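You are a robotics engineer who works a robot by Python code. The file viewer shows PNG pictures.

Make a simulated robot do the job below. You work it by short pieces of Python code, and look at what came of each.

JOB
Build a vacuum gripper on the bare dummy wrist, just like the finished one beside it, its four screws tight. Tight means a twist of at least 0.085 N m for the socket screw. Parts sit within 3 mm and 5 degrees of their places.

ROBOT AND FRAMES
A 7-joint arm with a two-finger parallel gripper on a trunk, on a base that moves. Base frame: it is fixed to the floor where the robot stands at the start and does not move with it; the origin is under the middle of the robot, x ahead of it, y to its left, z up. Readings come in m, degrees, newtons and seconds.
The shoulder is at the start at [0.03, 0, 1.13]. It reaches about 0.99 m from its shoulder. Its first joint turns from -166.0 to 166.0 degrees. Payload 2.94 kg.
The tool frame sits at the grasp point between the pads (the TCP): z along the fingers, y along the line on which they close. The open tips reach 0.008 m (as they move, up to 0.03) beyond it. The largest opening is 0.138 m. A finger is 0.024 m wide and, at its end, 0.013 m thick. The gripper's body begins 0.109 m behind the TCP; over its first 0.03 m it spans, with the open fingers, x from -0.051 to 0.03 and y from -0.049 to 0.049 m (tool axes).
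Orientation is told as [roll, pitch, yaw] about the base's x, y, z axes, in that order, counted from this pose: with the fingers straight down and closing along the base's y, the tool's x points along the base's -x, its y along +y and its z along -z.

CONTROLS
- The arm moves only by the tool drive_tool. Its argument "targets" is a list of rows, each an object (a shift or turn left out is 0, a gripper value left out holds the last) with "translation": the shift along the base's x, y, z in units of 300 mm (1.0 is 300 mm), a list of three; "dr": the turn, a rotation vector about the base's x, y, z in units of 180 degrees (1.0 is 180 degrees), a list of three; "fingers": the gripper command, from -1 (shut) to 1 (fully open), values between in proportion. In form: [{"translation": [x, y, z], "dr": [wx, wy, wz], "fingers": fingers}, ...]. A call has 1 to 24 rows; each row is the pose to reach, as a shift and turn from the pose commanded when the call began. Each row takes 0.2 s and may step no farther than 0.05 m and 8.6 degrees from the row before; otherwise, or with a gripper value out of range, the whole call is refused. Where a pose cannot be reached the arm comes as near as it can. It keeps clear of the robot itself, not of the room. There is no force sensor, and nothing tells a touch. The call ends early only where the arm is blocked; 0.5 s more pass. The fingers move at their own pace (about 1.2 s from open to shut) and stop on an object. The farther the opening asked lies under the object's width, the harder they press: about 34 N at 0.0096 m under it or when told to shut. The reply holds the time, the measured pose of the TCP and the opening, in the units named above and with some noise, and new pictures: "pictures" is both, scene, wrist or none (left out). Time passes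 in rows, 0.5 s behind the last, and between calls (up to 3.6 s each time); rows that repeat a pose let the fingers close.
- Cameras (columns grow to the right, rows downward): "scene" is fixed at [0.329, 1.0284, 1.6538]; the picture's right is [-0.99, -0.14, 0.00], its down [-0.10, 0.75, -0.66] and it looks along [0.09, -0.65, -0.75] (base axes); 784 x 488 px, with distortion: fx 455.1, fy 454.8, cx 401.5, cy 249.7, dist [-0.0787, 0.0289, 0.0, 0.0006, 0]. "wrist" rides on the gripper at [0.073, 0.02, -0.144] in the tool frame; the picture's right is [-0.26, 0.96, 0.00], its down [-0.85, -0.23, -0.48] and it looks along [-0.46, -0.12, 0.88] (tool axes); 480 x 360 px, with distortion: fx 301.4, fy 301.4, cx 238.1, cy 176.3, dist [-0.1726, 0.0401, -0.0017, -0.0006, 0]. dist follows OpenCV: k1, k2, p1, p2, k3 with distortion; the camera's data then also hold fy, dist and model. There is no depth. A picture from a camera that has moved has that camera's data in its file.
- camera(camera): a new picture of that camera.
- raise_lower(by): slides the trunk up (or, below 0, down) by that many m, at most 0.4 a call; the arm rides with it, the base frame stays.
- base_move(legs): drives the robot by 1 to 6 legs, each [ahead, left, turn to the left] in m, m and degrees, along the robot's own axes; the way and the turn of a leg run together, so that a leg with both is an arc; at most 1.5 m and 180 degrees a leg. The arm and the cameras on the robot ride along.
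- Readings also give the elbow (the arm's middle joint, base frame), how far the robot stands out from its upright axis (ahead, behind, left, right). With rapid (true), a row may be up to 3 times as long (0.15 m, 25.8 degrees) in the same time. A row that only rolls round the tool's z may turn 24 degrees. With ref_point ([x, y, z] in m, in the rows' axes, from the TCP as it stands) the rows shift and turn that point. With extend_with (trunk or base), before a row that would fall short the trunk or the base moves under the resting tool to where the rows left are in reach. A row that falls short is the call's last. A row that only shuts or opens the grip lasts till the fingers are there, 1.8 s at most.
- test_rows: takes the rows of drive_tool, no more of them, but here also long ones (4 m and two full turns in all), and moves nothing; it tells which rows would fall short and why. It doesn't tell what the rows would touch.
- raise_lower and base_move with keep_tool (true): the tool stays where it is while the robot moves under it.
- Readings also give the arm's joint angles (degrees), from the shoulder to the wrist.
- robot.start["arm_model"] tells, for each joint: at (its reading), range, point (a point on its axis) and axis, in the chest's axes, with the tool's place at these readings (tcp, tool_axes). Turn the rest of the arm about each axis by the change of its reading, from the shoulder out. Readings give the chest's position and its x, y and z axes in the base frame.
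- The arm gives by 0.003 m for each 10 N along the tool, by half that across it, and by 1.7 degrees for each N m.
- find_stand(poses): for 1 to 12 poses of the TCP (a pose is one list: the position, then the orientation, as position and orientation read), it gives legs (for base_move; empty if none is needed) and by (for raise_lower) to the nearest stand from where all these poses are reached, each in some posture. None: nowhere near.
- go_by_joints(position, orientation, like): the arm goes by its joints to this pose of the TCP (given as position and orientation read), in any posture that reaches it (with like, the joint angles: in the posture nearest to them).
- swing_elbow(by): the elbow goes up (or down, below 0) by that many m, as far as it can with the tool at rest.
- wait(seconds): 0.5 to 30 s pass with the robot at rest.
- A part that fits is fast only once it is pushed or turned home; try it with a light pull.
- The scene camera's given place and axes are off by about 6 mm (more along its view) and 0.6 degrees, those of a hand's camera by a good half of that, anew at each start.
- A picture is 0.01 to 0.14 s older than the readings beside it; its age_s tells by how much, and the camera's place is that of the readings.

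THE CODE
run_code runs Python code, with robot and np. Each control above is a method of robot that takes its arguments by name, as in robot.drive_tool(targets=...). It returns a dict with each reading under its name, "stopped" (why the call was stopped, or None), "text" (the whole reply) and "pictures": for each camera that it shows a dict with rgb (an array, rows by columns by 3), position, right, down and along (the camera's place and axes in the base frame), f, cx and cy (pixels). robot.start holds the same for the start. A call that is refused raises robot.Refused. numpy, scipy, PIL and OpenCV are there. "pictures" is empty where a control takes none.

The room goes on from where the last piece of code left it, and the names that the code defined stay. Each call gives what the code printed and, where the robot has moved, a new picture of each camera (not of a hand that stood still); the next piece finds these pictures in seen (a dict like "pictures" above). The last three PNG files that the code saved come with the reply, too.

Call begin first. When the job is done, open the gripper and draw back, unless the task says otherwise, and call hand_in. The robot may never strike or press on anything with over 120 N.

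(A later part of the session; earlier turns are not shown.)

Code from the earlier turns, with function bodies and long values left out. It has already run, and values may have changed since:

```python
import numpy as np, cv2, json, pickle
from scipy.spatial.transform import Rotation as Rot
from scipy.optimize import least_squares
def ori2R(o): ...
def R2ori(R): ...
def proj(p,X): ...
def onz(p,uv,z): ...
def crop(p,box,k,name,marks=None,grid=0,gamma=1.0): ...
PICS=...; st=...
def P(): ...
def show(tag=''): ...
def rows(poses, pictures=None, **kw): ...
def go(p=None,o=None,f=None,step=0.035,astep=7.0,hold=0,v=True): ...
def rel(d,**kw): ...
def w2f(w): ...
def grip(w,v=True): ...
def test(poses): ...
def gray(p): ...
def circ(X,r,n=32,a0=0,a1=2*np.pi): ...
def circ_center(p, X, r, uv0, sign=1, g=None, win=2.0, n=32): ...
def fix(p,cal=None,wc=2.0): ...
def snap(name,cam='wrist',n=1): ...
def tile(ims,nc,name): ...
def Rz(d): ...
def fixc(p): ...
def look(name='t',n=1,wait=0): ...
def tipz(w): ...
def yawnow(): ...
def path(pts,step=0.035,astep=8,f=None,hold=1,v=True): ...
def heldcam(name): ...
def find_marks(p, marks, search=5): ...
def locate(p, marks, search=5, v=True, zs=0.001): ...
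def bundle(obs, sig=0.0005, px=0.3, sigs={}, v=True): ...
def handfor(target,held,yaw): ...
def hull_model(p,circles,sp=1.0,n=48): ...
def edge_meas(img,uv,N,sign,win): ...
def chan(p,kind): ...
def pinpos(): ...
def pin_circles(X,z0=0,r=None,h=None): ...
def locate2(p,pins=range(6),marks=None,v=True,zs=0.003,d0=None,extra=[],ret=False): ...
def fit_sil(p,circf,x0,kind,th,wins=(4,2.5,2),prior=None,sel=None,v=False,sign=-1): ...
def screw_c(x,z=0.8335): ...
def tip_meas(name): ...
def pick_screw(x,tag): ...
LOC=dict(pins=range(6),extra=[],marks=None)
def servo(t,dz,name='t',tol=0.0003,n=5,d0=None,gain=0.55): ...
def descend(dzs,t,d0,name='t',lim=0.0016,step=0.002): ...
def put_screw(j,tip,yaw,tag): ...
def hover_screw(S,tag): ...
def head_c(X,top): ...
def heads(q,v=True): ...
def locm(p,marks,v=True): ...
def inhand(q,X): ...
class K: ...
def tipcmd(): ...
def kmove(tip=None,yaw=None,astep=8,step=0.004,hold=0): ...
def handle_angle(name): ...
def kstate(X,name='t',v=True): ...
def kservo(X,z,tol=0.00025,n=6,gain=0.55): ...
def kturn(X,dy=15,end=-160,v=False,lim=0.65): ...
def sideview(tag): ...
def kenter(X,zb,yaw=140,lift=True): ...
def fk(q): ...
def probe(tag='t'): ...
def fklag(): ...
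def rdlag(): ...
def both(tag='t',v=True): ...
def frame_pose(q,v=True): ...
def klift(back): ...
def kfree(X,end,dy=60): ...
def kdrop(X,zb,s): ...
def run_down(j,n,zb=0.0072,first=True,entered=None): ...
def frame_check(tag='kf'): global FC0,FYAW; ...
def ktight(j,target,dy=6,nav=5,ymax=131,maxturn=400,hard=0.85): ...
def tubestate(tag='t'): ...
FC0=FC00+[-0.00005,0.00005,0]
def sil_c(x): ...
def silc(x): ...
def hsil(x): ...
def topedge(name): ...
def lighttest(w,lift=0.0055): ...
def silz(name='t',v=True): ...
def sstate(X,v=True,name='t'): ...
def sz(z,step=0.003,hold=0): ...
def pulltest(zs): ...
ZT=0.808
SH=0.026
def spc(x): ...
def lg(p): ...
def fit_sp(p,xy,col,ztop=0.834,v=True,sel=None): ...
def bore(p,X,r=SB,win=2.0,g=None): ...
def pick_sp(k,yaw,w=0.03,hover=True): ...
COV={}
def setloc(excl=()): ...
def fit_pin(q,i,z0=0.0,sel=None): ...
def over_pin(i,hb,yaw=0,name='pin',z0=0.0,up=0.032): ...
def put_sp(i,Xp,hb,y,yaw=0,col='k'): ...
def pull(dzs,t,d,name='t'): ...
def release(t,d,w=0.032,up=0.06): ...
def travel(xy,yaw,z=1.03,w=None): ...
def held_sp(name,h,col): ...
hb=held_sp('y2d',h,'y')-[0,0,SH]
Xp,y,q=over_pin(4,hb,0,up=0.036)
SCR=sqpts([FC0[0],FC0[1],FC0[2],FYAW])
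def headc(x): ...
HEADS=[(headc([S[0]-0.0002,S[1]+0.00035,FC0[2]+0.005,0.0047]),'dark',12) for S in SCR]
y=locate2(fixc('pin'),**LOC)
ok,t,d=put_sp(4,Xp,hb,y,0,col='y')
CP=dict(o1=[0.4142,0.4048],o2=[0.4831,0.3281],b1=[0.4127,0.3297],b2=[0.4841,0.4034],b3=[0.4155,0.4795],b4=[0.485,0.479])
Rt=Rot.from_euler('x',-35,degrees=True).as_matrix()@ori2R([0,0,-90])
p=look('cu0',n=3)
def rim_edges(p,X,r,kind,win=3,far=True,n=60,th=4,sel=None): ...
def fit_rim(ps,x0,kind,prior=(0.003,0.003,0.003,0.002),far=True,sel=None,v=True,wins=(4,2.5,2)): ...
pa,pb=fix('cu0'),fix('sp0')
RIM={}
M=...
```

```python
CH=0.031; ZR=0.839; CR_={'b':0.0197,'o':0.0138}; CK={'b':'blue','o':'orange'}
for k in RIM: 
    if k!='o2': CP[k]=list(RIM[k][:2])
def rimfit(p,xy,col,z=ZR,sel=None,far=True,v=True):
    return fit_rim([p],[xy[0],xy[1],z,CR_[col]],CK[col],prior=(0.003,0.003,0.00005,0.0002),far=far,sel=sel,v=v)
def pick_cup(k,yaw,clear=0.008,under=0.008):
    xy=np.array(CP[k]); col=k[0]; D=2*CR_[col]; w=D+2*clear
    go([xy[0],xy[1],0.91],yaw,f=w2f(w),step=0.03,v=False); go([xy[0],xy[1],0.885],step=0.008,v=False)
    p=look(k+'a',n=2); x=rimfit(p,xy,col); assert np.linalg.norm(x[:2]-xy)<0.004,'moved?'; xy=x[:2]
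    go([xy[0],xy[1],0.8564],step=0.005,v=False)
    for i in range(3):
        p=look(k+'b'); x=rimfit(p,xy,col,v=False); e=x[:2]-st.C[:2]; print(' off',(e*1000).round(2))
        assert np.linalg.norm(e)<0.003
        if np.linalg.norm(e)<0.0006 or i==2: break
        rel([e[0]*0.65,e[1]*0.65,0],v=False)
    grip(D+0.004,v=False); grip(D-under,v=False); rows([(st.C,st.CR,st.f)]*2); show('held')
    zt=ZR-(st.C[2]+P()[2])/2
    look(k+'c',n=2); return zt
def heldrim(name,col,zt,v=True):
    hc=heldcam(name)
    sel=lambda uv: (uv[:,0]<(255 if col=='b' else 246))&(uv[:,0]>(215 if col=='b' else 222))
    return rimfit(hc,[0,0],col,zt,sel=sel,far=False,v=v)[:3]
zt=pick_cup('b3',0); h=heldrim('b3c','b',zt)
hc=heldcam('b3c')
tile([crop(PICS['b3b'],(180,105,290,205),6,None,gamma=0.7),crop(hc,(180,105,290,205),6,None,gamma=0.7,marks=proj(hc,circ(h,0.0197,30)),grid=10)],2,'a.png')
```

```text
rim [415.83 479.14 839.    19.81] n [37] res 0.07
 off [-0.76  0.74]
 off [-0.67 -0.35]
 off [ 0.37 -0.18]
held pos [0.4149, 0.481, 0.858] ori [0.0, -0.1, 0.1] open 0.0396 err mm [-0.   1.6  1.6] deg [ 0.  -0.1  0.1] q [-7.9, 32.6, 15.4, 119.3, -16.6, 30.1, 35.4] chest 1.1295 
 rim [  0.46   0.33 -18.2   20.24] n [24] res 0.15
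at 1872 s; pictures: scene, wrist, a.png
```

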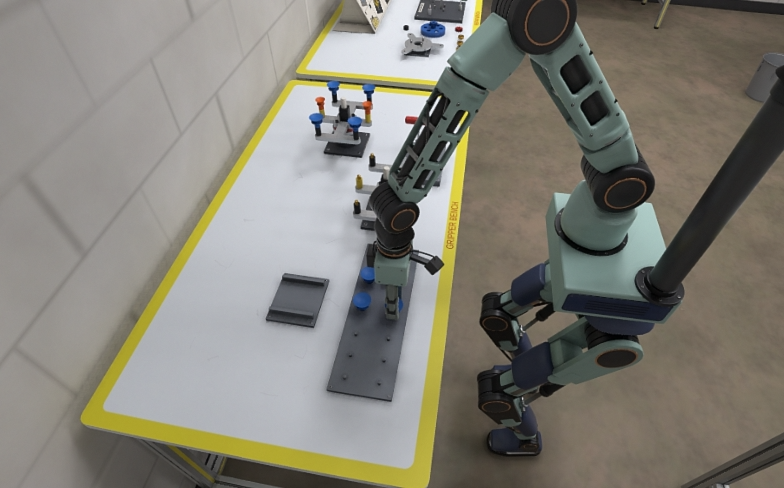

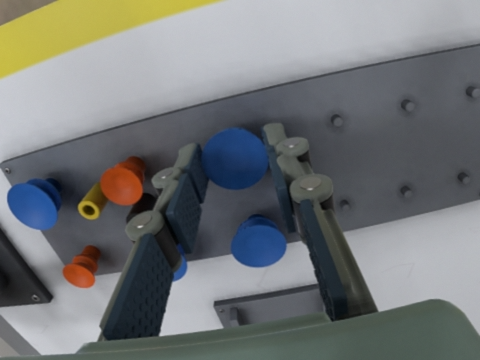

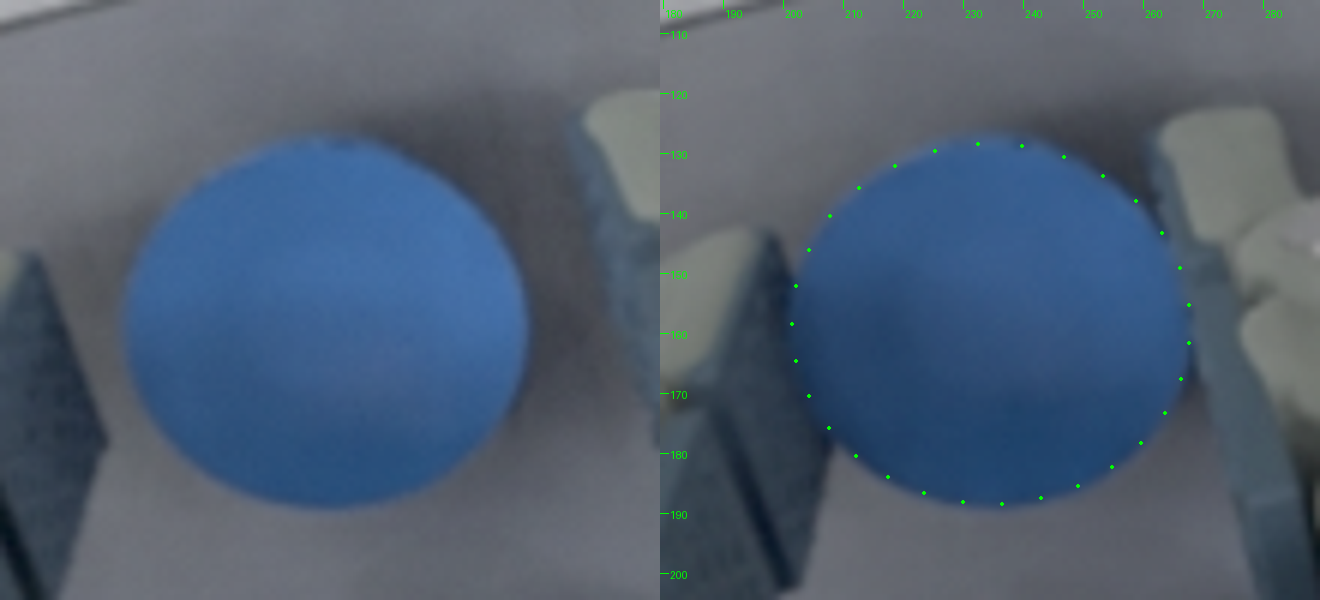

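```python
def heldrim(name,col,zt,v=True):
    hc=heldcam(name); lo,hi=(212,260) if col=='b' else (218,248)
    x=fit_rim([hc],[0,0,zt,CR_[col]+0.0001],CK[col],prior=(0.003,0.0005,0.00005,0.00005),far=True,sel=lambda uv:(uv[:,0]<hi)&(uv[:,0]>lo),v=False)
    # outermost near edge (bellows or stem) as a tilt gauge
    img=chan(hc,CK[col]); c=img[110:150,231:238].mean(1); G=np.clip(np.gradient(c),0,None)**2; k=G.argmax(); s=slice(max(k-2,0),k+3); e=110+(G[s]*np.arange(len(c))[s]).sum()/G[s].sum()
    if v: print(' held rim',(x[:3]*1000).round(2),'near edge row %.2f'%e,'open',PICS[name]['opening'])
    return x[:3]
def lift_cup(k,zt):
    heldrim(k+'b',k[0],zt); heldrim(k+'c',k[0],zt)
    for dz in (0.003,0.004,0.006): rel([0,0,dz],step=0.002,v=False); print(' lag %.1f'%((P()-st.C)[2]*1000),end='')
    rel([0,0,0.04],step=0.015,v=False); look(k+'d',n=2); h=heldrim(k+'d',k[0],zt)
    hc=heldcam(k+'d'); s=snap('t','scene',n=3); u=proj(s,st.C-[0,0,0.03])[0]
    tile([crop(PICS[k+'c'],(185,105,285,205),5,None,gamma=0.7),crop(hc,(185,105,285,205),5,None,gamma=0.7,marks=proj(hc,circ(h,CR_[k[0]],30)),grid=10),crop(s,(u[0]-20,u[1]-20,u[0]+20,u[1]+20),12,None,gamma=0.7)],3,'a.png')
    return h
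h=lift_cup('b3',zt)
```

```text
held rim [  0.94  -0.41 -18.2 ] near edge row 127.78 open 0.055
 held rim [  0.91   0.24 -18.2 ] near edge row 127.27 open 0.0396
 lag 0.3 lag -0.3 lag -0.2 held rim [  0.94   0.38 -18.2 ] near edge row 127.39 open 0.0396
at 1876 s; pictures: scene, wrist, a.png
```

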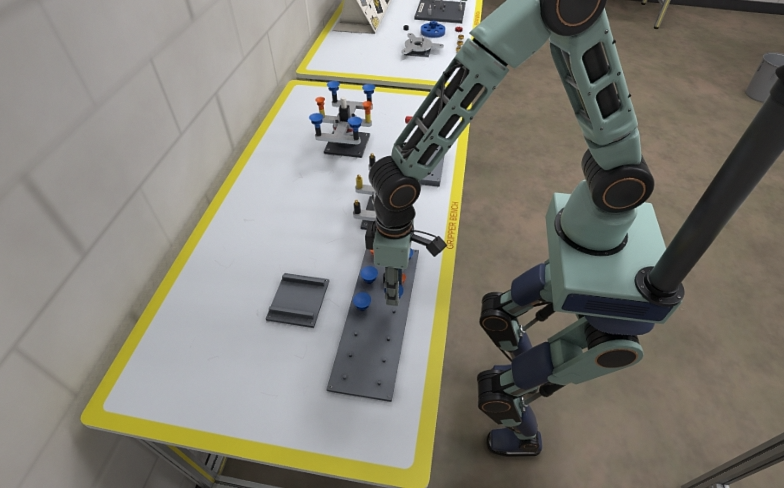

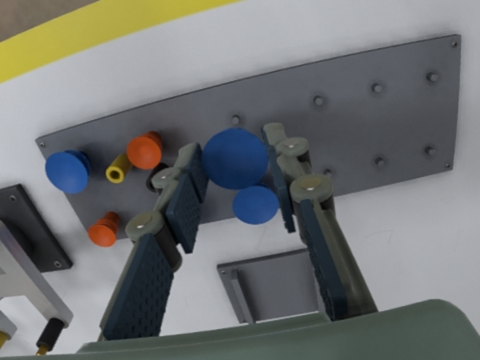

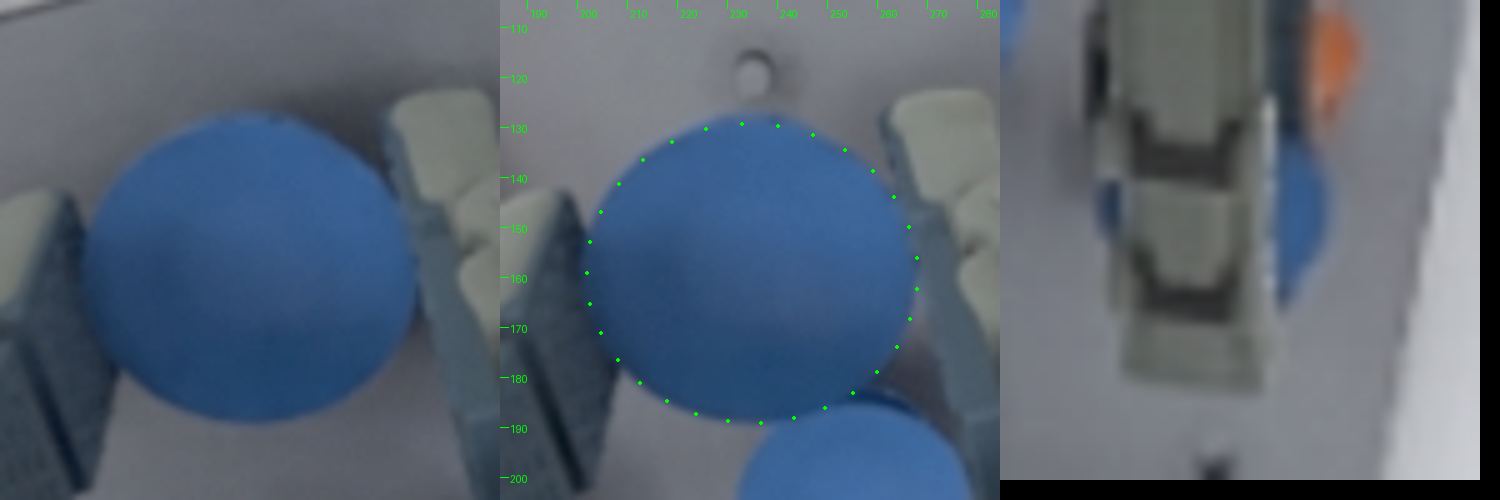

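```python
for n in ['b3b','b3c','b3d']:
    hc=heldcam(n)
    sel=(lambda uv:(uv[:,1]>140)) if n=='b3b' else (lambda uv:((uv[:,1]>135)&(uv[:,1]<146)&(uv[:,0]<230))|((uv[:,1]>178)&(uv[:,0]>212)&(uv[:,0]<(260 if n=='b3c' else 243))))
    print(n,end=''); fit_rim([hc],[0.0005,0,zt,0.02],'blue',prior=(0.003,0.003,0.00005,0.002),far=False,sel=sel)
# tray landmarks: pegs
pd=fixc('b3d'); pc=fixc('b3c')
def pegfit(p,uv,ztop=0.815):
    X=onz(p,uv,ztop)[0]; uv,dr,sd=circ_center(p,X,0.0035,uv,-1,gray(p),win=1.5); return uv,dr,sd
tile([crop(pc,(320,85,480,225),4,None,gamma=0.7,grid=10),crop(pd,(220,65,450,185),4,None,gamma=0.7,grid=10)],2,'a.png')
```

```text
b3b rim [  0.78  -0.32 -18.2   19.97] n [44] res 0.06
b3c rim [  0.69   0.21 -18.2   19.98] n [20] res 0.09
b3d rim [  0.69   0.4  -18.2   20.01] n [12] res 0.11
at 1876 s; pictures: a.png
```

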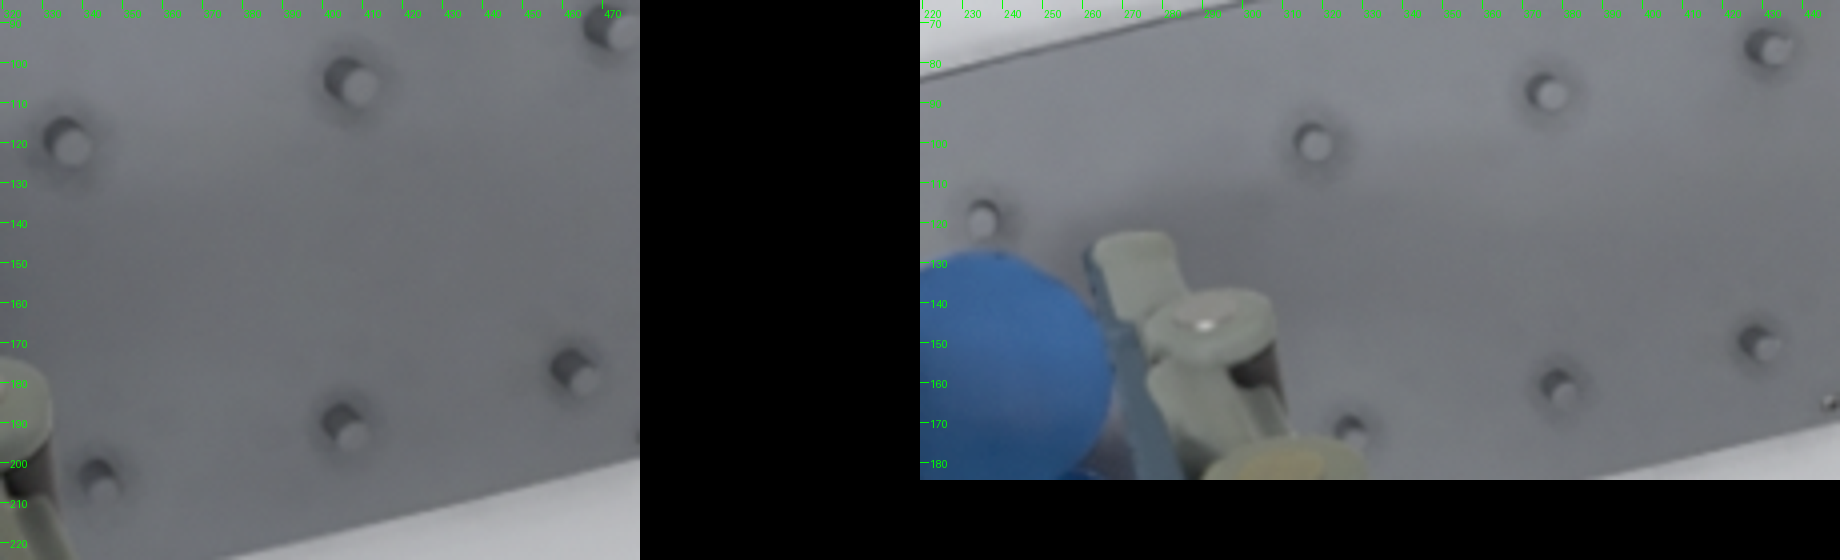

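```python
CR_['b']=0.0199
POFF={3:[-0.00016,0.00008],5:[0,0],0:[0,0.00015],4:[0,0]}
def cup_target(i): return pinpos()[i]+np.r_[POFF.get(i,[0,0]),SH]
def over_cup(i,h,yaw):
    hb=h-[0,0,CH]; t=handfor(cup_target(i),hb,yaw)
    travel(t[:2],yaw,z=1.045); go(t+[0,0,0.03],step=0.01,v=False)
    setloc([i]); p=look('t'); y=locate2(p,**LOC)
    d=servo(t,0.015,d0=y,tol=0.0003,n=5)
    return t,d
def cdesc(dzs,t,d0,k,zt,lim=0.0022,step=0.002):
    d=d0
    for dz in dzs:
        go([st.C[0],st.C[1],t[2]+dz-d0[2]],step=step,v=False); p=look('t'); e=P()-st.C
        d=locate2(p,v=False,zs=0.008,d0=np.r_[d[:2],e[2] if e[2]>0.002 else d0[2]],**LOC)[:3]; tr=st.C+d
        print(' dz %.1f true %.1f lag cam %.1f read %.1f'%(dz*1000,(tr[2]-t[2])*1000,(d[2]-d0[2])*1000,(e[2]-d0[2])*1000),'xy',((tr-t)[:2]*1000).round(2),end='')
        heldrim('t',k[0],zt)
        if d[2]-d0[2]>lim or e[2]-d0[2]>lim+0.002: return True,tr
    return False,tr
h=np.array([0.0007,0.0002,zt])
t,d=over_cup(3,h,0)
hit,tr=cdesc([0.012,0.0105,0.009,0.007,0.005,0.003,0.001],t,d,'b3',zt)
```

```text
loc2 bolts 2 sil 4 d mm [-0.89  2.1  -0.56] deg [-0.07 -0.04 -0.09] medres 0.15
 servo err mm [ 0.   -1.33  1.28]
 servo err mm [ 0.   -0.18 -0.01]
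 dz 12.0 true 12.7 lag cam 0.7 read 0.0 xy [ 0.06 -0.08] held rim [  0.44   0.25 -18.2 ] near edge row 126.80 open 0.0396
 dz 10.5 true 11.5 lag cam 1.0 read 1.0 xy [ 0.19 -0.14] held rim [  0.51   0.15 -18.2 ] near edge row 126.80 open 0.0396
 dz 9.0 true 9.3 lag cam 0.3 read -0.9 xy [0.18 0.02] held rim [  0.45   0.29 -18.2 ] near edge row 126.80 open 0.0396
 dz 7.0 true 8.4 lag cam 1.4 read 0.9 xy [0.17 0.06] held rim [  0.44   0.22 -18.2 ] near edge row 126.77 open 0.0396
 dz 5.0 true 5.6 lag cam 0.6 read -0.2 xy [0.31 0.08] held rim [  0.37   0.2  -18.2 ] near edge row 126.72 open 0.0396
 dz 3.0 true 3.6 lag cam 0.6 read -0.2 xy [0.26 0.09] held rim [  0.37   0.27 -18.2 ] near edge row 126.77 open 0.0396
 dz 1.0 true 2.2 lag cam 1.2 read 0.0 xy [0.3  0.13] held rim [  0.36   0.24 -18.2 ] near edge row 126.75 open 0.0396
at 1886 s; pictures: scene, wrist
```

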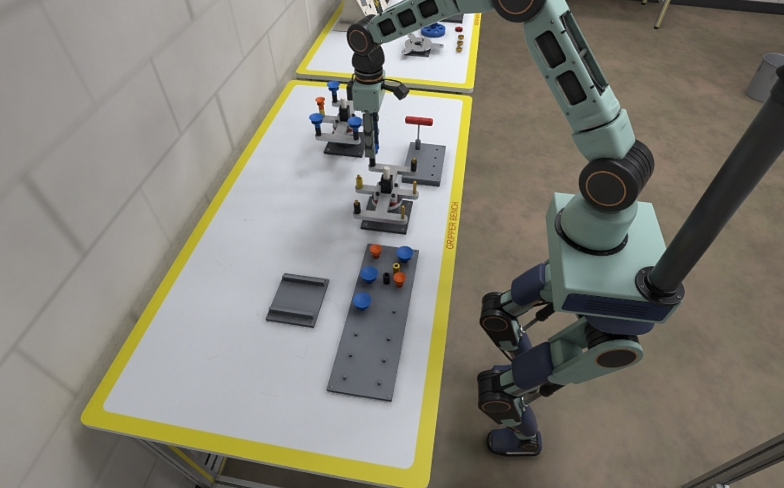

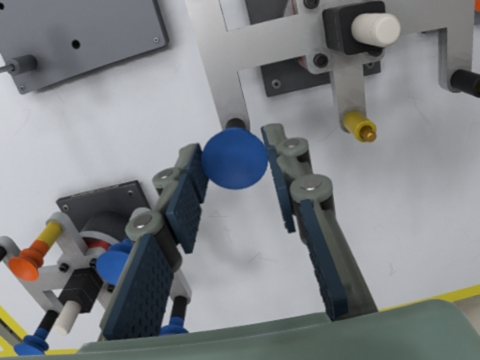

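```python
hit,tr=cdesc([-0.001,-0.003,-0.005,-0.0065],t,d,'b3',zt,lim=0.0075)
z0=tr[2]-t[2]
o=pull([z0-0.003,z0,z0+0.0007,z0+0.0013,z0+0.0018],t,d)
```

```text
dz -1.0 true 2.8 lag cam 3.8 read 2.4 xy [-0.    0.36] held rim [  0.49   0.24 -18.2 ] near edge row 126.88 open 0.0396
 dz -3.0 true 2.8 lag cam 5.8 read 4.4 xy [0.02 0.39] held rim [  0.5    0.15 -18.2 ] near edge row 126.87 open 0.0396
 dz -5.0 true 2.7 lag cam 7.7 read 6.4 xy [0.03 0.32] held rim [  0.45   0.21 -18.2 ] near edge row 126.87 open 0.0396
-0.3:2.7(1.8) 2.7:2.6(-1.2) 3.4:2.7(-1.9) 4.0:2.7(-2.5) 4.5:2.7(-3.0)
at 1889 s; pictures: scene, wrist
```

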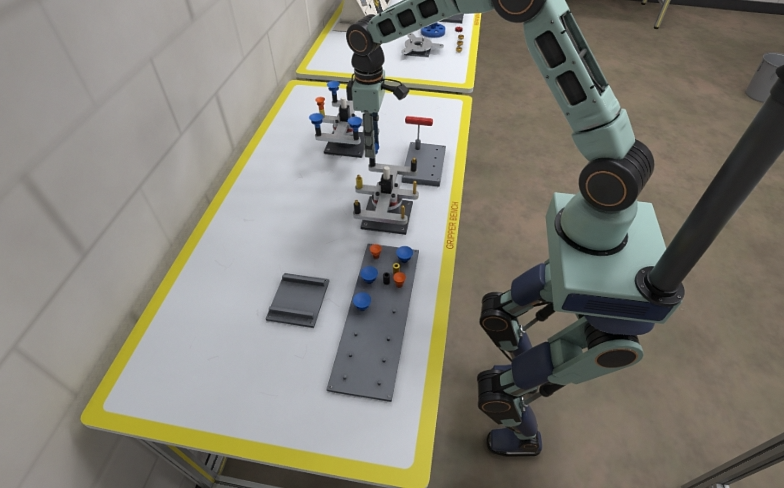

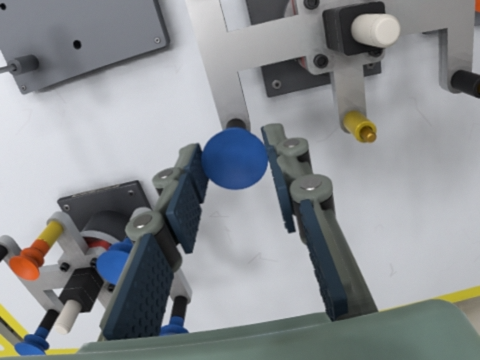

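```python
def release_cup(t,d,z0,col):
    go([st.C[0],st.C[1],t[2]+z0-0.0005-d[2]],step=0.002,v=False); grip(2*CR_[col]+0.016,v=False); rows([(st.C,st.CR,st.f)])
    look('rel'); rel([0,0,0.015],step=0.004,v=False); rel([0,0,0.05],step=0.02,v=False)
release_cup(t,d,z0,'b'); COV[3]='c'; setloc()
look('cm0',n=2)
# oblique view with both grippers: look along +x between them
Rt=Rot.from_euler('y',-30,degrees=True).as_matrix()@ori2R([0,0,0]); print(Rt[:,2])
test([([0.52,0.03,1.03],0),([0.52,0.03,1.01],Rt)])
```

```text
[ 0.5    0.    -0.866]
every row is in reach
at 1893 s; pictures: scene, wrist
```

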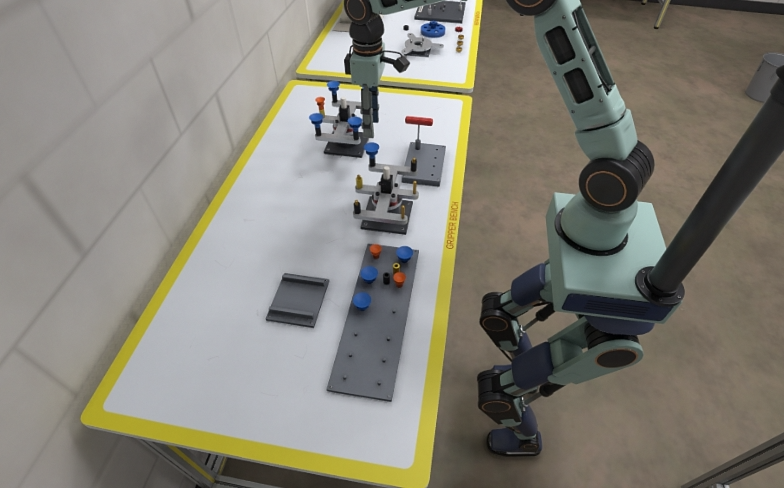

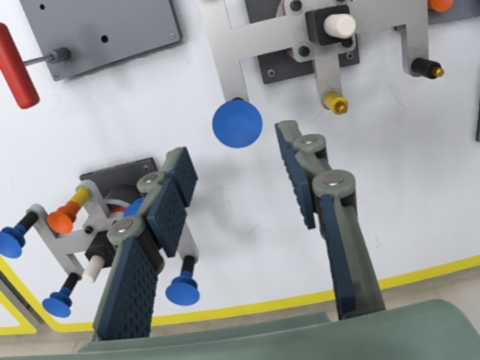

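```python
A=pinpos()[3][:2]; Bm=np.array([0.600,-0.025]); mid=(A+Bm)/2
views=[]
for n,yaw,off in (('cm1',45,0.035),('cm2',45,-0.04),('cm3',-135,0.035),('cm4',-135,-0.04)):
    xh=(Rz(yaw)@[1,0,0])[:2]; go(np.r_[mid+off*xh,1.03],yaw,f=1.0,v=False); p=look(n,n=2); views.append(fix(n))
tile([crop(p,(0,0,480,360),2,None,marks=proj(p,[np.r_[A,0.951],np.r_[Bm,0.951]])).resize((720,540)) for p in views],2,'a.png')
```

```text
at 1903 s; pictures: scene, wrist, a.png
```

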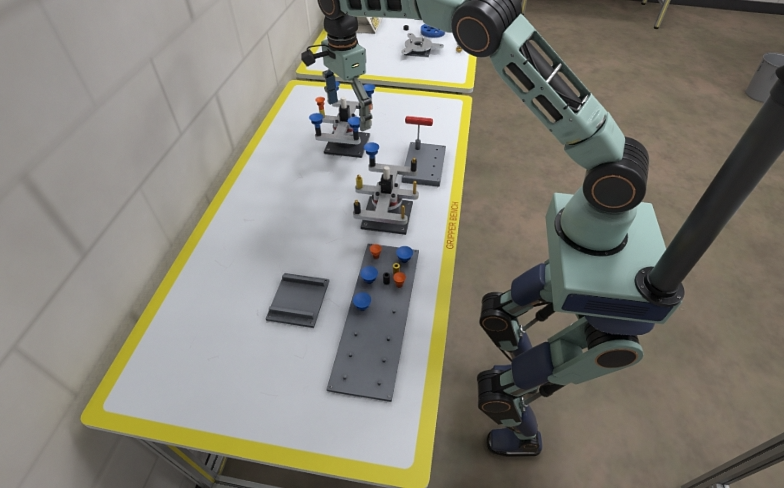

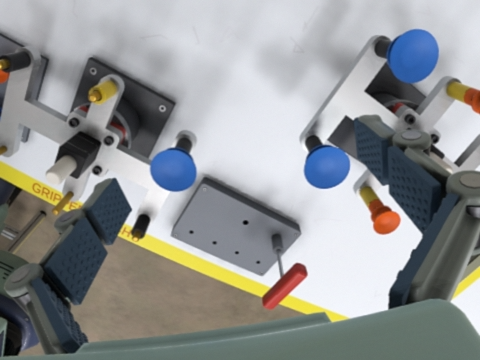

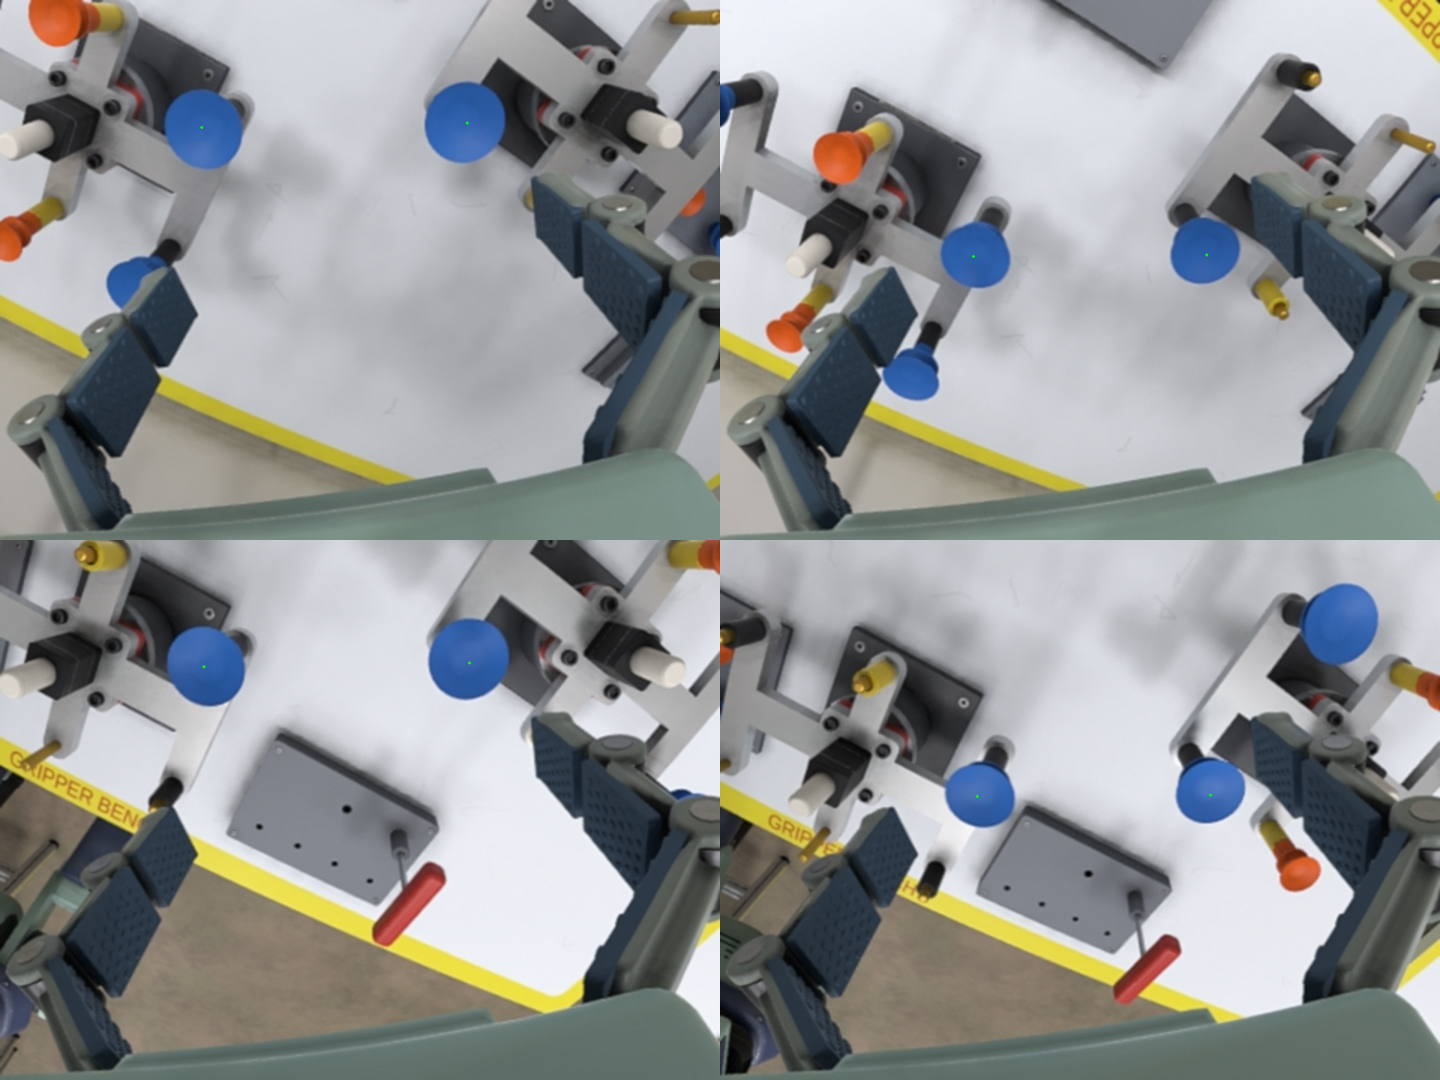

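```python
res={}
for nm,c in (('mine',A),('model',Bm)):
    print(nm,end=''); res[nm]=fit_rim(views,[c[0],c[1],0.951,0.02],'blue',prior=(0.005,0.005,0.005,0.002),wins=(5,3,2,2))
    for i in (0,2):
        print('  size only',end=''); fit_rim([views[i]],np.r_[res[nm][:3],0.02],'blue',prior=(0.005,0.005,0.01,0.00001),far=False,wins=(2,2))
ims=[]
for p,nm in ((views[1],'model'),(views[3],'mine'),(views[3],'model'),(views[1],'mine')):
    u=proj(p,res[nm][:3])[0]; ims.append(crop(p,(u[0]-35,u[1]-45,u[0]+35,u[1]+28),6,None,gamma=0.6))
tile(ims,4,'a.png')
```

```text
mine rim [533.52  87.1  950.31  19.81] n [36, 37, 37, 37] res 0.26
  size only rim [534.19  87.67 949.53  20.  ] n [60] res 0.08
  size only rim [532.96  87.45 948.68  20.  ] n [60] res 0.11
model rim [601.28 -23.89 951.02  19.76] n [37, 36, 37, 36] res 0.17
  size only rim [601.74 -24.05 949.71  20.  ] n [60] res 0.11
  size only rim [601.14 -24.69 948.43  20.  ] n [60] res 0.08
at 1903 s; pictures: a.png
```

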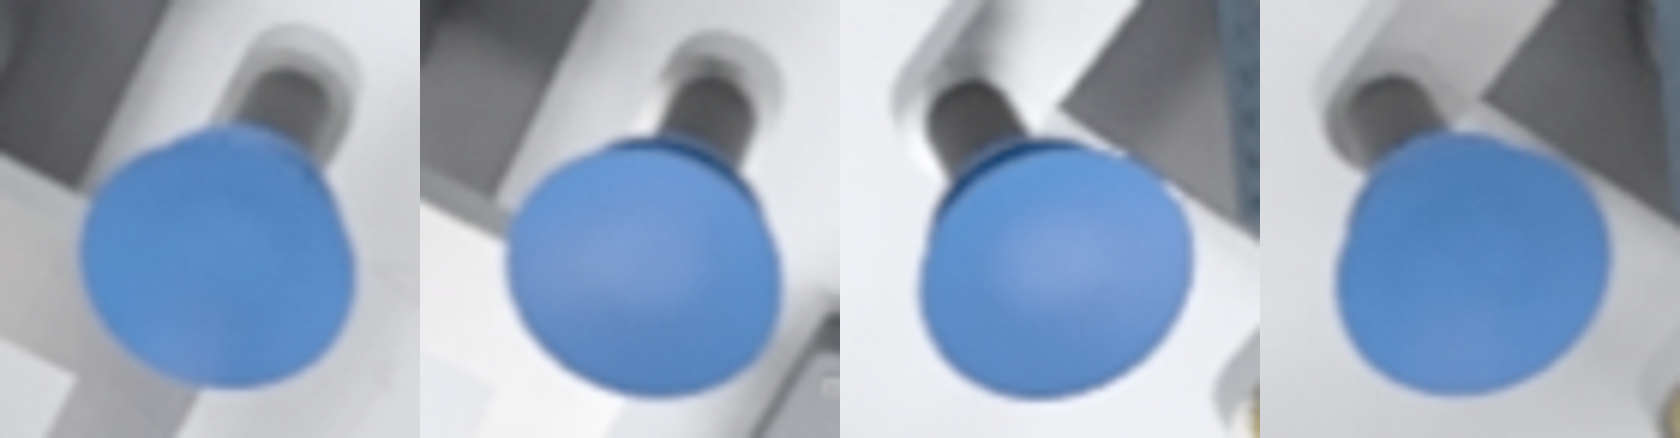

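```python
def cup_target(i): return pinpos()[i]+np.r_[POFF.get(i,[0,0]),SH+0.002]
def heldrim2(name,col,zt):
    hc=heldcam(name); r=0.020 if col=='b' else 0.014
    if col=='b': sel=lambda uv:((uv[:,1]>135)&(uv[:,1]<146)&(uv[:,0]<230))|((uv[:,1]>178)&(uv[:,0]>212)&(uv[:,0]<260))
    else: sel=lambda uv:((uv[:,1]>168)&(uv[:,0]>218)&(uv[:,0]<252))
    return fit_rim([hc],[0,0.0002,zt,r],CK[col],prior=(0.003,0.0004,0.00005,0.0001),far=False,sel=sel)[:3]
travel(CP['b2'],0,z=1.04,w=0.056)
zt=pick_cup('b2',0); h=lift_cup('b2',zt); h=(heldrim2('b2c','b',zt)+heldrim2('b2d','b',zt))/2
```

```text
rim [483.68 402.88 839.    19.86] n [37] res 0.11
 off [0.14 0.76]
 off [ 0.24 -0.07]
held pos [0.4848, 0.4052, 0.8563] ori [-0.2, -0.3, 0.0] open 0.0399 err mm [ 1.   1.8 -0.1] deg [-0.2 -0.3 -0. ] q [-1.9, 36.5, 9.1, 110.0, -10.2, 34.0, 17.5] chest 1.1288 
 held rim [  0.    -0.08 -17.35] near edge row 128.04 open 0.0563
 held rim [ -0.45   0.48 -17.35] near edge row 127.70 open 0.0399
 lag -0.8 lag 0.1 lag -0.7 held rim [ -0.54   0.71 -17.35] near edge row 127.11 open 0.0399
 rim [ -0.17   0.36 -17.35  19.7 ] n [21] res 0.11
 rim [ -0.22   0.56 -17.35  19.67] n [21] res 0.11
at 1918 s; pictures: scene, wrist, a.png
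```

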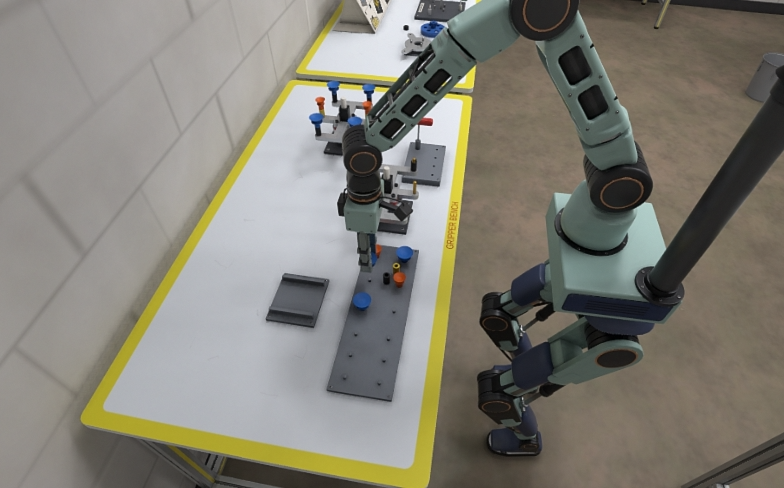

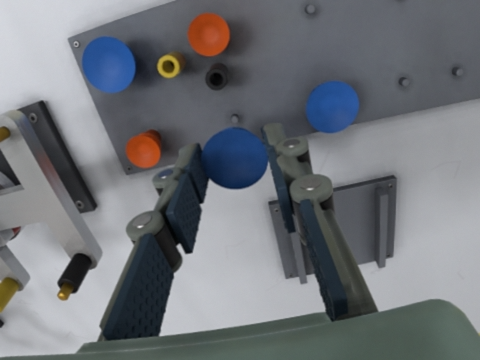

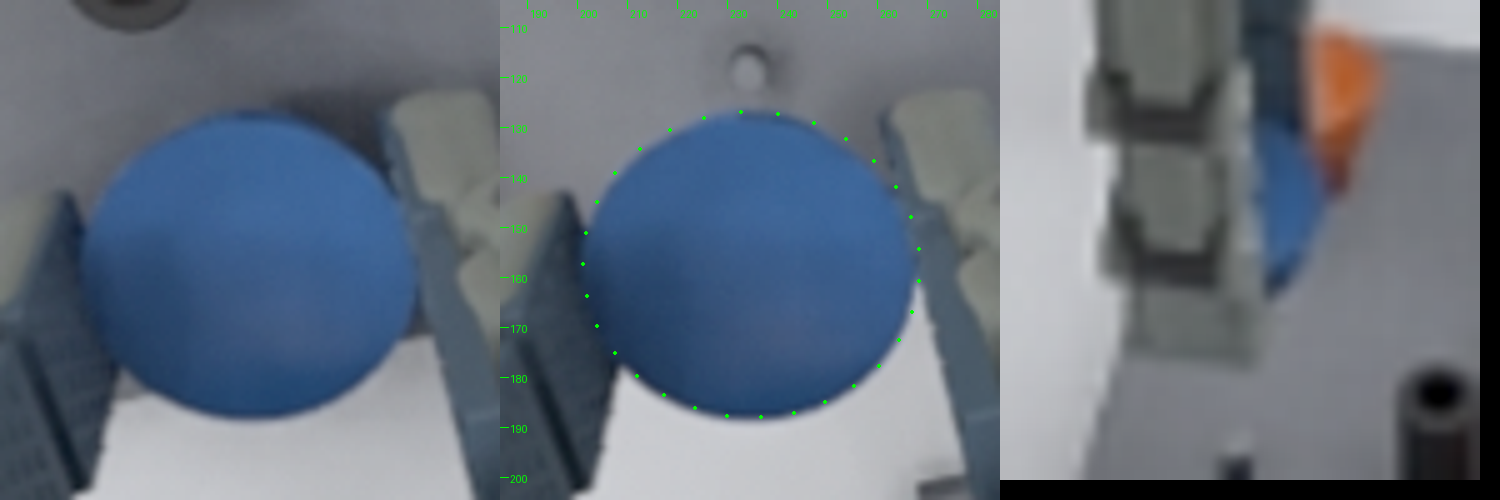

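```python
def put_cup(k,i,h,yaw):
    t,d=over_cup(i,h,yaw); zt=h[2]
    hit,tr=cdesc([0.010,0.008,0.0065,0.005,0.003],t,d,k,zt)
    if hit: print('EARLY CONTACT'); return False,t,d,None
    hit,tr=cdesc([0.001,-0.001,-0.003,-0.005,-0.0065],t,d,k,zt,lim=0.0055)
    z0=tr[2]-t[2]
    if z0>0.0025: print('TOO HIGH'); return False,t,d,z0
    o=pull([z0-0.003,z0,z0+0.0007,z0+0.0013,z0+0.0018],t,d)
    ok=o[:,1].max()<z0*1000+0.45
    print('holds' if ok else 'LOOSE?'); return ok,t,d,z0
h=np.array([-0.0001,0.0001,zt])
ok,t,d,z0=put_cup('b2',5,h,0)
if ok: release_cup(t,d,z0,'b'); COV[5]='c'; setloc()
```

```text
loc2 bolts 1 sil 4 d mm [-0.05  2.32  0.93] deg [-0.05 -0.03 -0.01] medres 0.11
 servo err mm [-0.12 -1.23 -0.57]
 servo err mm [-0.37 -0.33 -0.05]
 servo err mm [ 0.58 -0.06  0.35]
 servo err mm [ 0.    0.07 -0.42]
 dz 10.0 true 10.0 lag cam 0.0 read 0.3 xy [-0.13 -0.02] held rim [ -0.29   0.62 -17.35] near edge row 126.24 open 0.0399
 dz 8.0 true 9.5 lag cam 1.5 read 2.1 xy [-0.62  0.16] held rim [ -0.32   0.57 -17.35] near edge row 126.31 open 0.0399
 dz 6.5 true 6.4 lag cam -0.1 read -0.9 xy [-0.61 -0.11] held rim [ -0.32   0.54 -17.35] near edge row 126.35 open 0.0399
 dz 5.0 true 5.4 lag cam 0.4 read 1.3 xy [-0.62  0.11] held rim [ -0.32   0.61 -17.35] near edge row 126.38 open 0.0399
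 dz 3.0 true 3.7 lag cam 0.7 read 0.7 xy [-0.5  -0.18] held rim [ -0.32   0.49 -17.35] near edge row 126.34 open 0.0399
 dz 1.0 true 1.2 lag cam 0.2 read 0.3 xy [-0.54 -0.14] held rim [ -0.33   0.49 -17.35] near edge row 126.32 open 0.0399
 dz -1.0 true 1.0 lag cam 2.0 read 2.1 xy [-0.63 -0.29] held rim [ -0.3    0.53 -17.35] near edge row 126.33 open 0.0399
 dz -3.0 true 1.6 lag cam 4.6 read 4.1 xy [-0.71 -0.16] held rim [ -0.28   0.62 -17.35] near edge row 126.41 open 0.0399
 dz -5.0 true 0.9 lag cam 5.9 read 6.1 xy [-0.68  0.22] held rim [ -0.34   0.51 -17.35] near edge row 126.42 open 0.0399
-2.1:0.9(3.6) 0.9:1.7(0.8) 1.6:1.8(0.1) 2.2:1.9(-0.5) 2.7:2.0(-1.0)
LOOSE?
at 1930 s; pictures: scene, wrist
```

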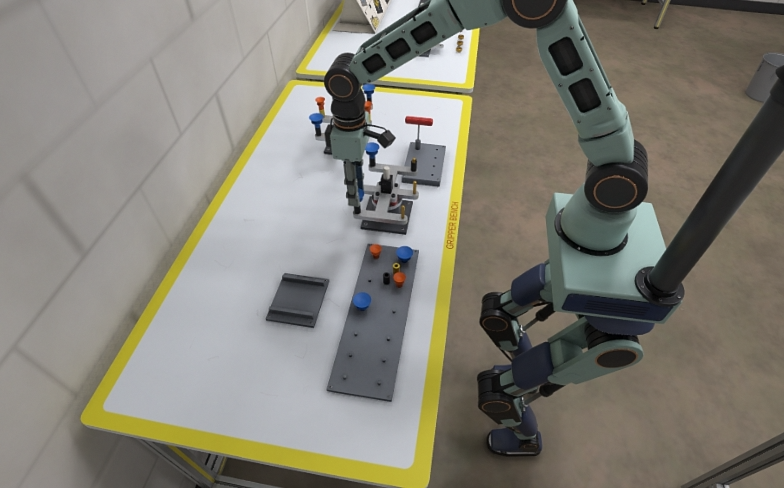

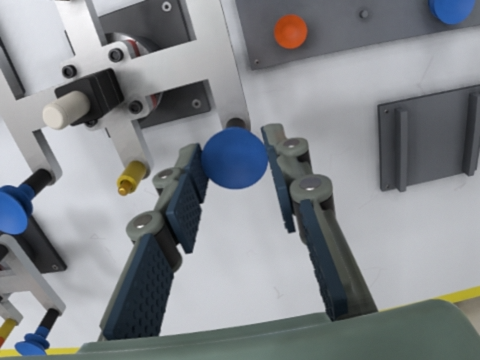

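```python
o=pull([0.0033,0.0039],t,d)
```

```text
3.3:1.9(-1.6) 3.9:1.1(-2.2)
at 1931 s; pictures: scene, wrist
```

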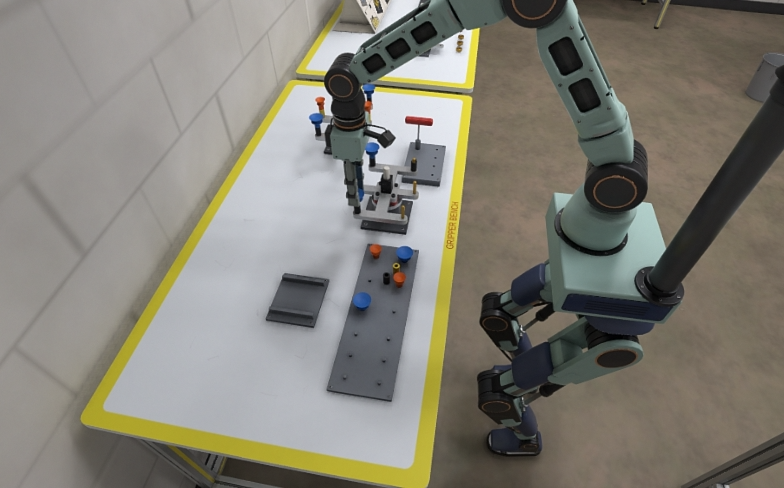

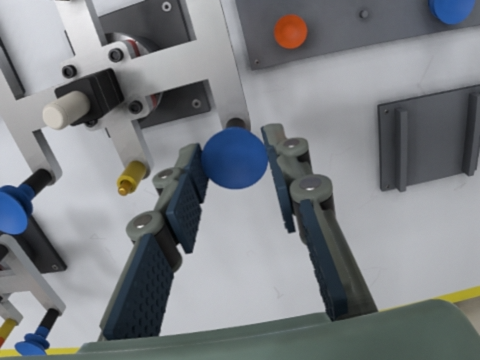

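```python
release_cup(t,d,0.0015,'b'); COV[5]='c'; setloc()
def put_cup(k,i,h,yaw):
    t,d=over_cup(i,h,yaw); zt=h[2]
    hit,tr=cdesc([0.010,0.008,0.0065,0.005,0.003],t,d,k,zt)
    if hit: print('EARLY CONTACT'); return False,t,d,None
    return seat_cup(k,t,d,zt)
def seat_cup(k,t,d,zt):
    hit,tr=cdesc([0.001,-0.001,-0.003,-0.005,-0.0065],t,d,k,zt,lim=0.0055)
    zc=tr[2]-t[2]; zr=P()[2]+d[2]-t[2]; z0=(zc+zr)/2; print('contact cam %.1f read %.1f'%(zc*1000,zr*1000))
    if z0>0.0027: print('TOO HIGH'); return False,t,d,z0
    o=pull([z0-0.003,z0,z0+0.001,z0+0.0016,z0+0.0022],t,d)
    ok=(o[:,0]+o[:,2]).max()<zr*1000+0.5 and o[-1,1]<zc*1000+1.1
    print('holds' if ok else 'LOOSE?'); return ok,t,d,z0
travel(CP['b1'],-90,z=1.04,w=0.056)
zt=pick_cup('b1',-90); h=lift_cup('b1',zt); h=(heldrim2('b1c','b',zt)+heldrim2('b1d','b',zt))/2
```

```text
rim [412.87 329.48 839.    19.78] n [37] res 0.08
 off [-0.35  0.15]
held pos [0.4134, 0.3297, 0.8574] ori [0.0, 0.0, -89.9] open 0.0396 err mm [0.5 0.2 1. ] deg [0.  0.  0.1] q [-1.9, 29.0, -2.1, 124.9, 2.4, 26.2, 87.7] chest 1.129 
 held rim [ -0.06  -0.45 -17.9 ] near edge row 127.83 open 0.0563
 held rim [  0.04   0.24 -17.9 ] near edge row 127.75 open 0.0396
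 lag -0.7 lag -0.2 lag -0.1 held rim [ -0.3    0.36 -17.9 ] near edge row 126.97 open 0.0396
 rim [  0.13   0.23 -17.9   19.92] n [21] res 0.08
 rim [  0.07   0.34 -17.9   19.68] n [20] res 0.09
at 1948 s; pictures: scene, wrist, a.png
```

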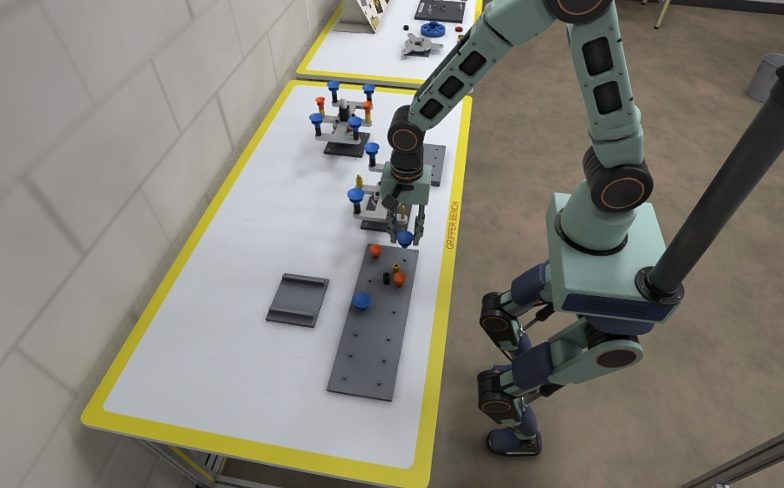

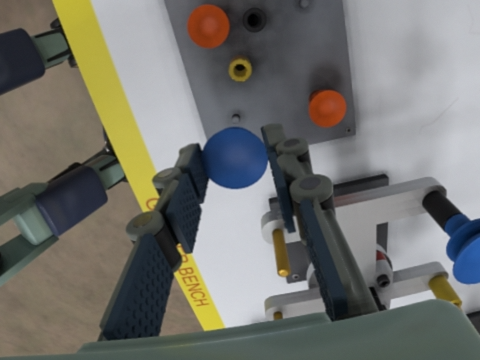

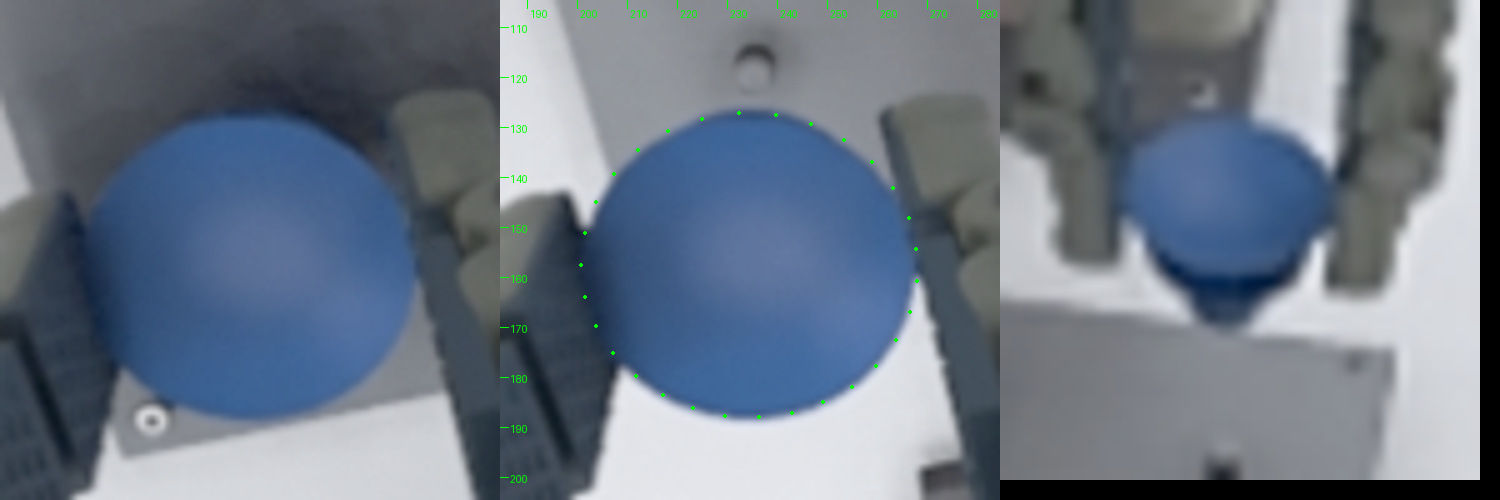

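```python
h=np.array([0.0001,0.0001,zt])
ok,t,d,z0=put_cup('b1',0,h,-90)
if ok: release_cup(t,d,z0,'b'); COV[0]='c'; setloc()
```

```text
loc2 bolts 2 sil 3 d mm [-0.32  2.42  1.23] deg [-0.06 -0.04  0.06] medres 0.13
 servo err mm [ 0.09 -0.51 -0.99]
 servo err mm [ 0.2  -0.62 -0.67]
 servo err mm [ 0.19 -0.59  0.28]
 servo err mm [ 0.2  -0.67  0.41]
 servo err mm [0.02 0.47 0.58]
 dz 10.0 true 10.3 lag cam 0.3 read -0.4 xy [0.22 0.57] held rim [ -0.03   0.28 -17.9 ] near edge row 127.11 open 0.0396
 dz 8.0 true 7.6 lag cam -0.4 read -1.6 xy [-0.01  0.46] held rim [ -0.02   0.31 -17.9 ] near edge row 127.11 open 0.0396
 dz 6.5 true 6.1 lag cam -0.4 read -1.1 xy [-0.09  0.47] held rim [ -0.02   0.3  -17.9 ] near edge row 127.13 open 0.0396
 dz 5.0 true 4.7 lag cam -0.3 read -1.7 xy [-0.13  0.42] held rim [ -0.03   0.29 -17.9 ] near edge row 127.13 open 0.0396
 dz 3.0 true 3.2 lag cam 0.2 read -1.3 xy [-0.12  0.4 ] held rim [ -0.05   0.28 -17.9 ] near edge row 127.09 open 0.0396
 dz 1.0 true 1.0 lag cam 0.0 read -0.5 xy [-0.22  0.6 ] held rim [ -0.03   0.27 -17.9 ] near edge row 127.10 open 0.0396
 dz -1.0 true 0.9 lag cam 1.9 read 1.8 xy [-0.21  0.4 ] held rim [ -0.03   0.29 -17.9 ] near edge row 127.11 open 0.0396
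 dz -3.0 true 1.0 lag cam 4.0 read 3.8 xy [-0.22  0.42] held rim [ -0.03   0.28 -17.9 ] near edge row 127.10 open 0.0396
 dz -5.0 true 0.9 lag cam 5.9 read 5.8 xy [-0.19  0.39] held rim [ -0.04   0.27 -17.9 ] near edge row 127.08 open 0.0396
contact cam 0.9 read 2.1
-1.5:1.1(3.6) 1.5:1.1(0.6) 2.5:1.1(-0.4) 3.1:1.0(-1.0) 3.7:1.1(-1.6)
holds
at 1965 s; pictures: scene, wrist
```

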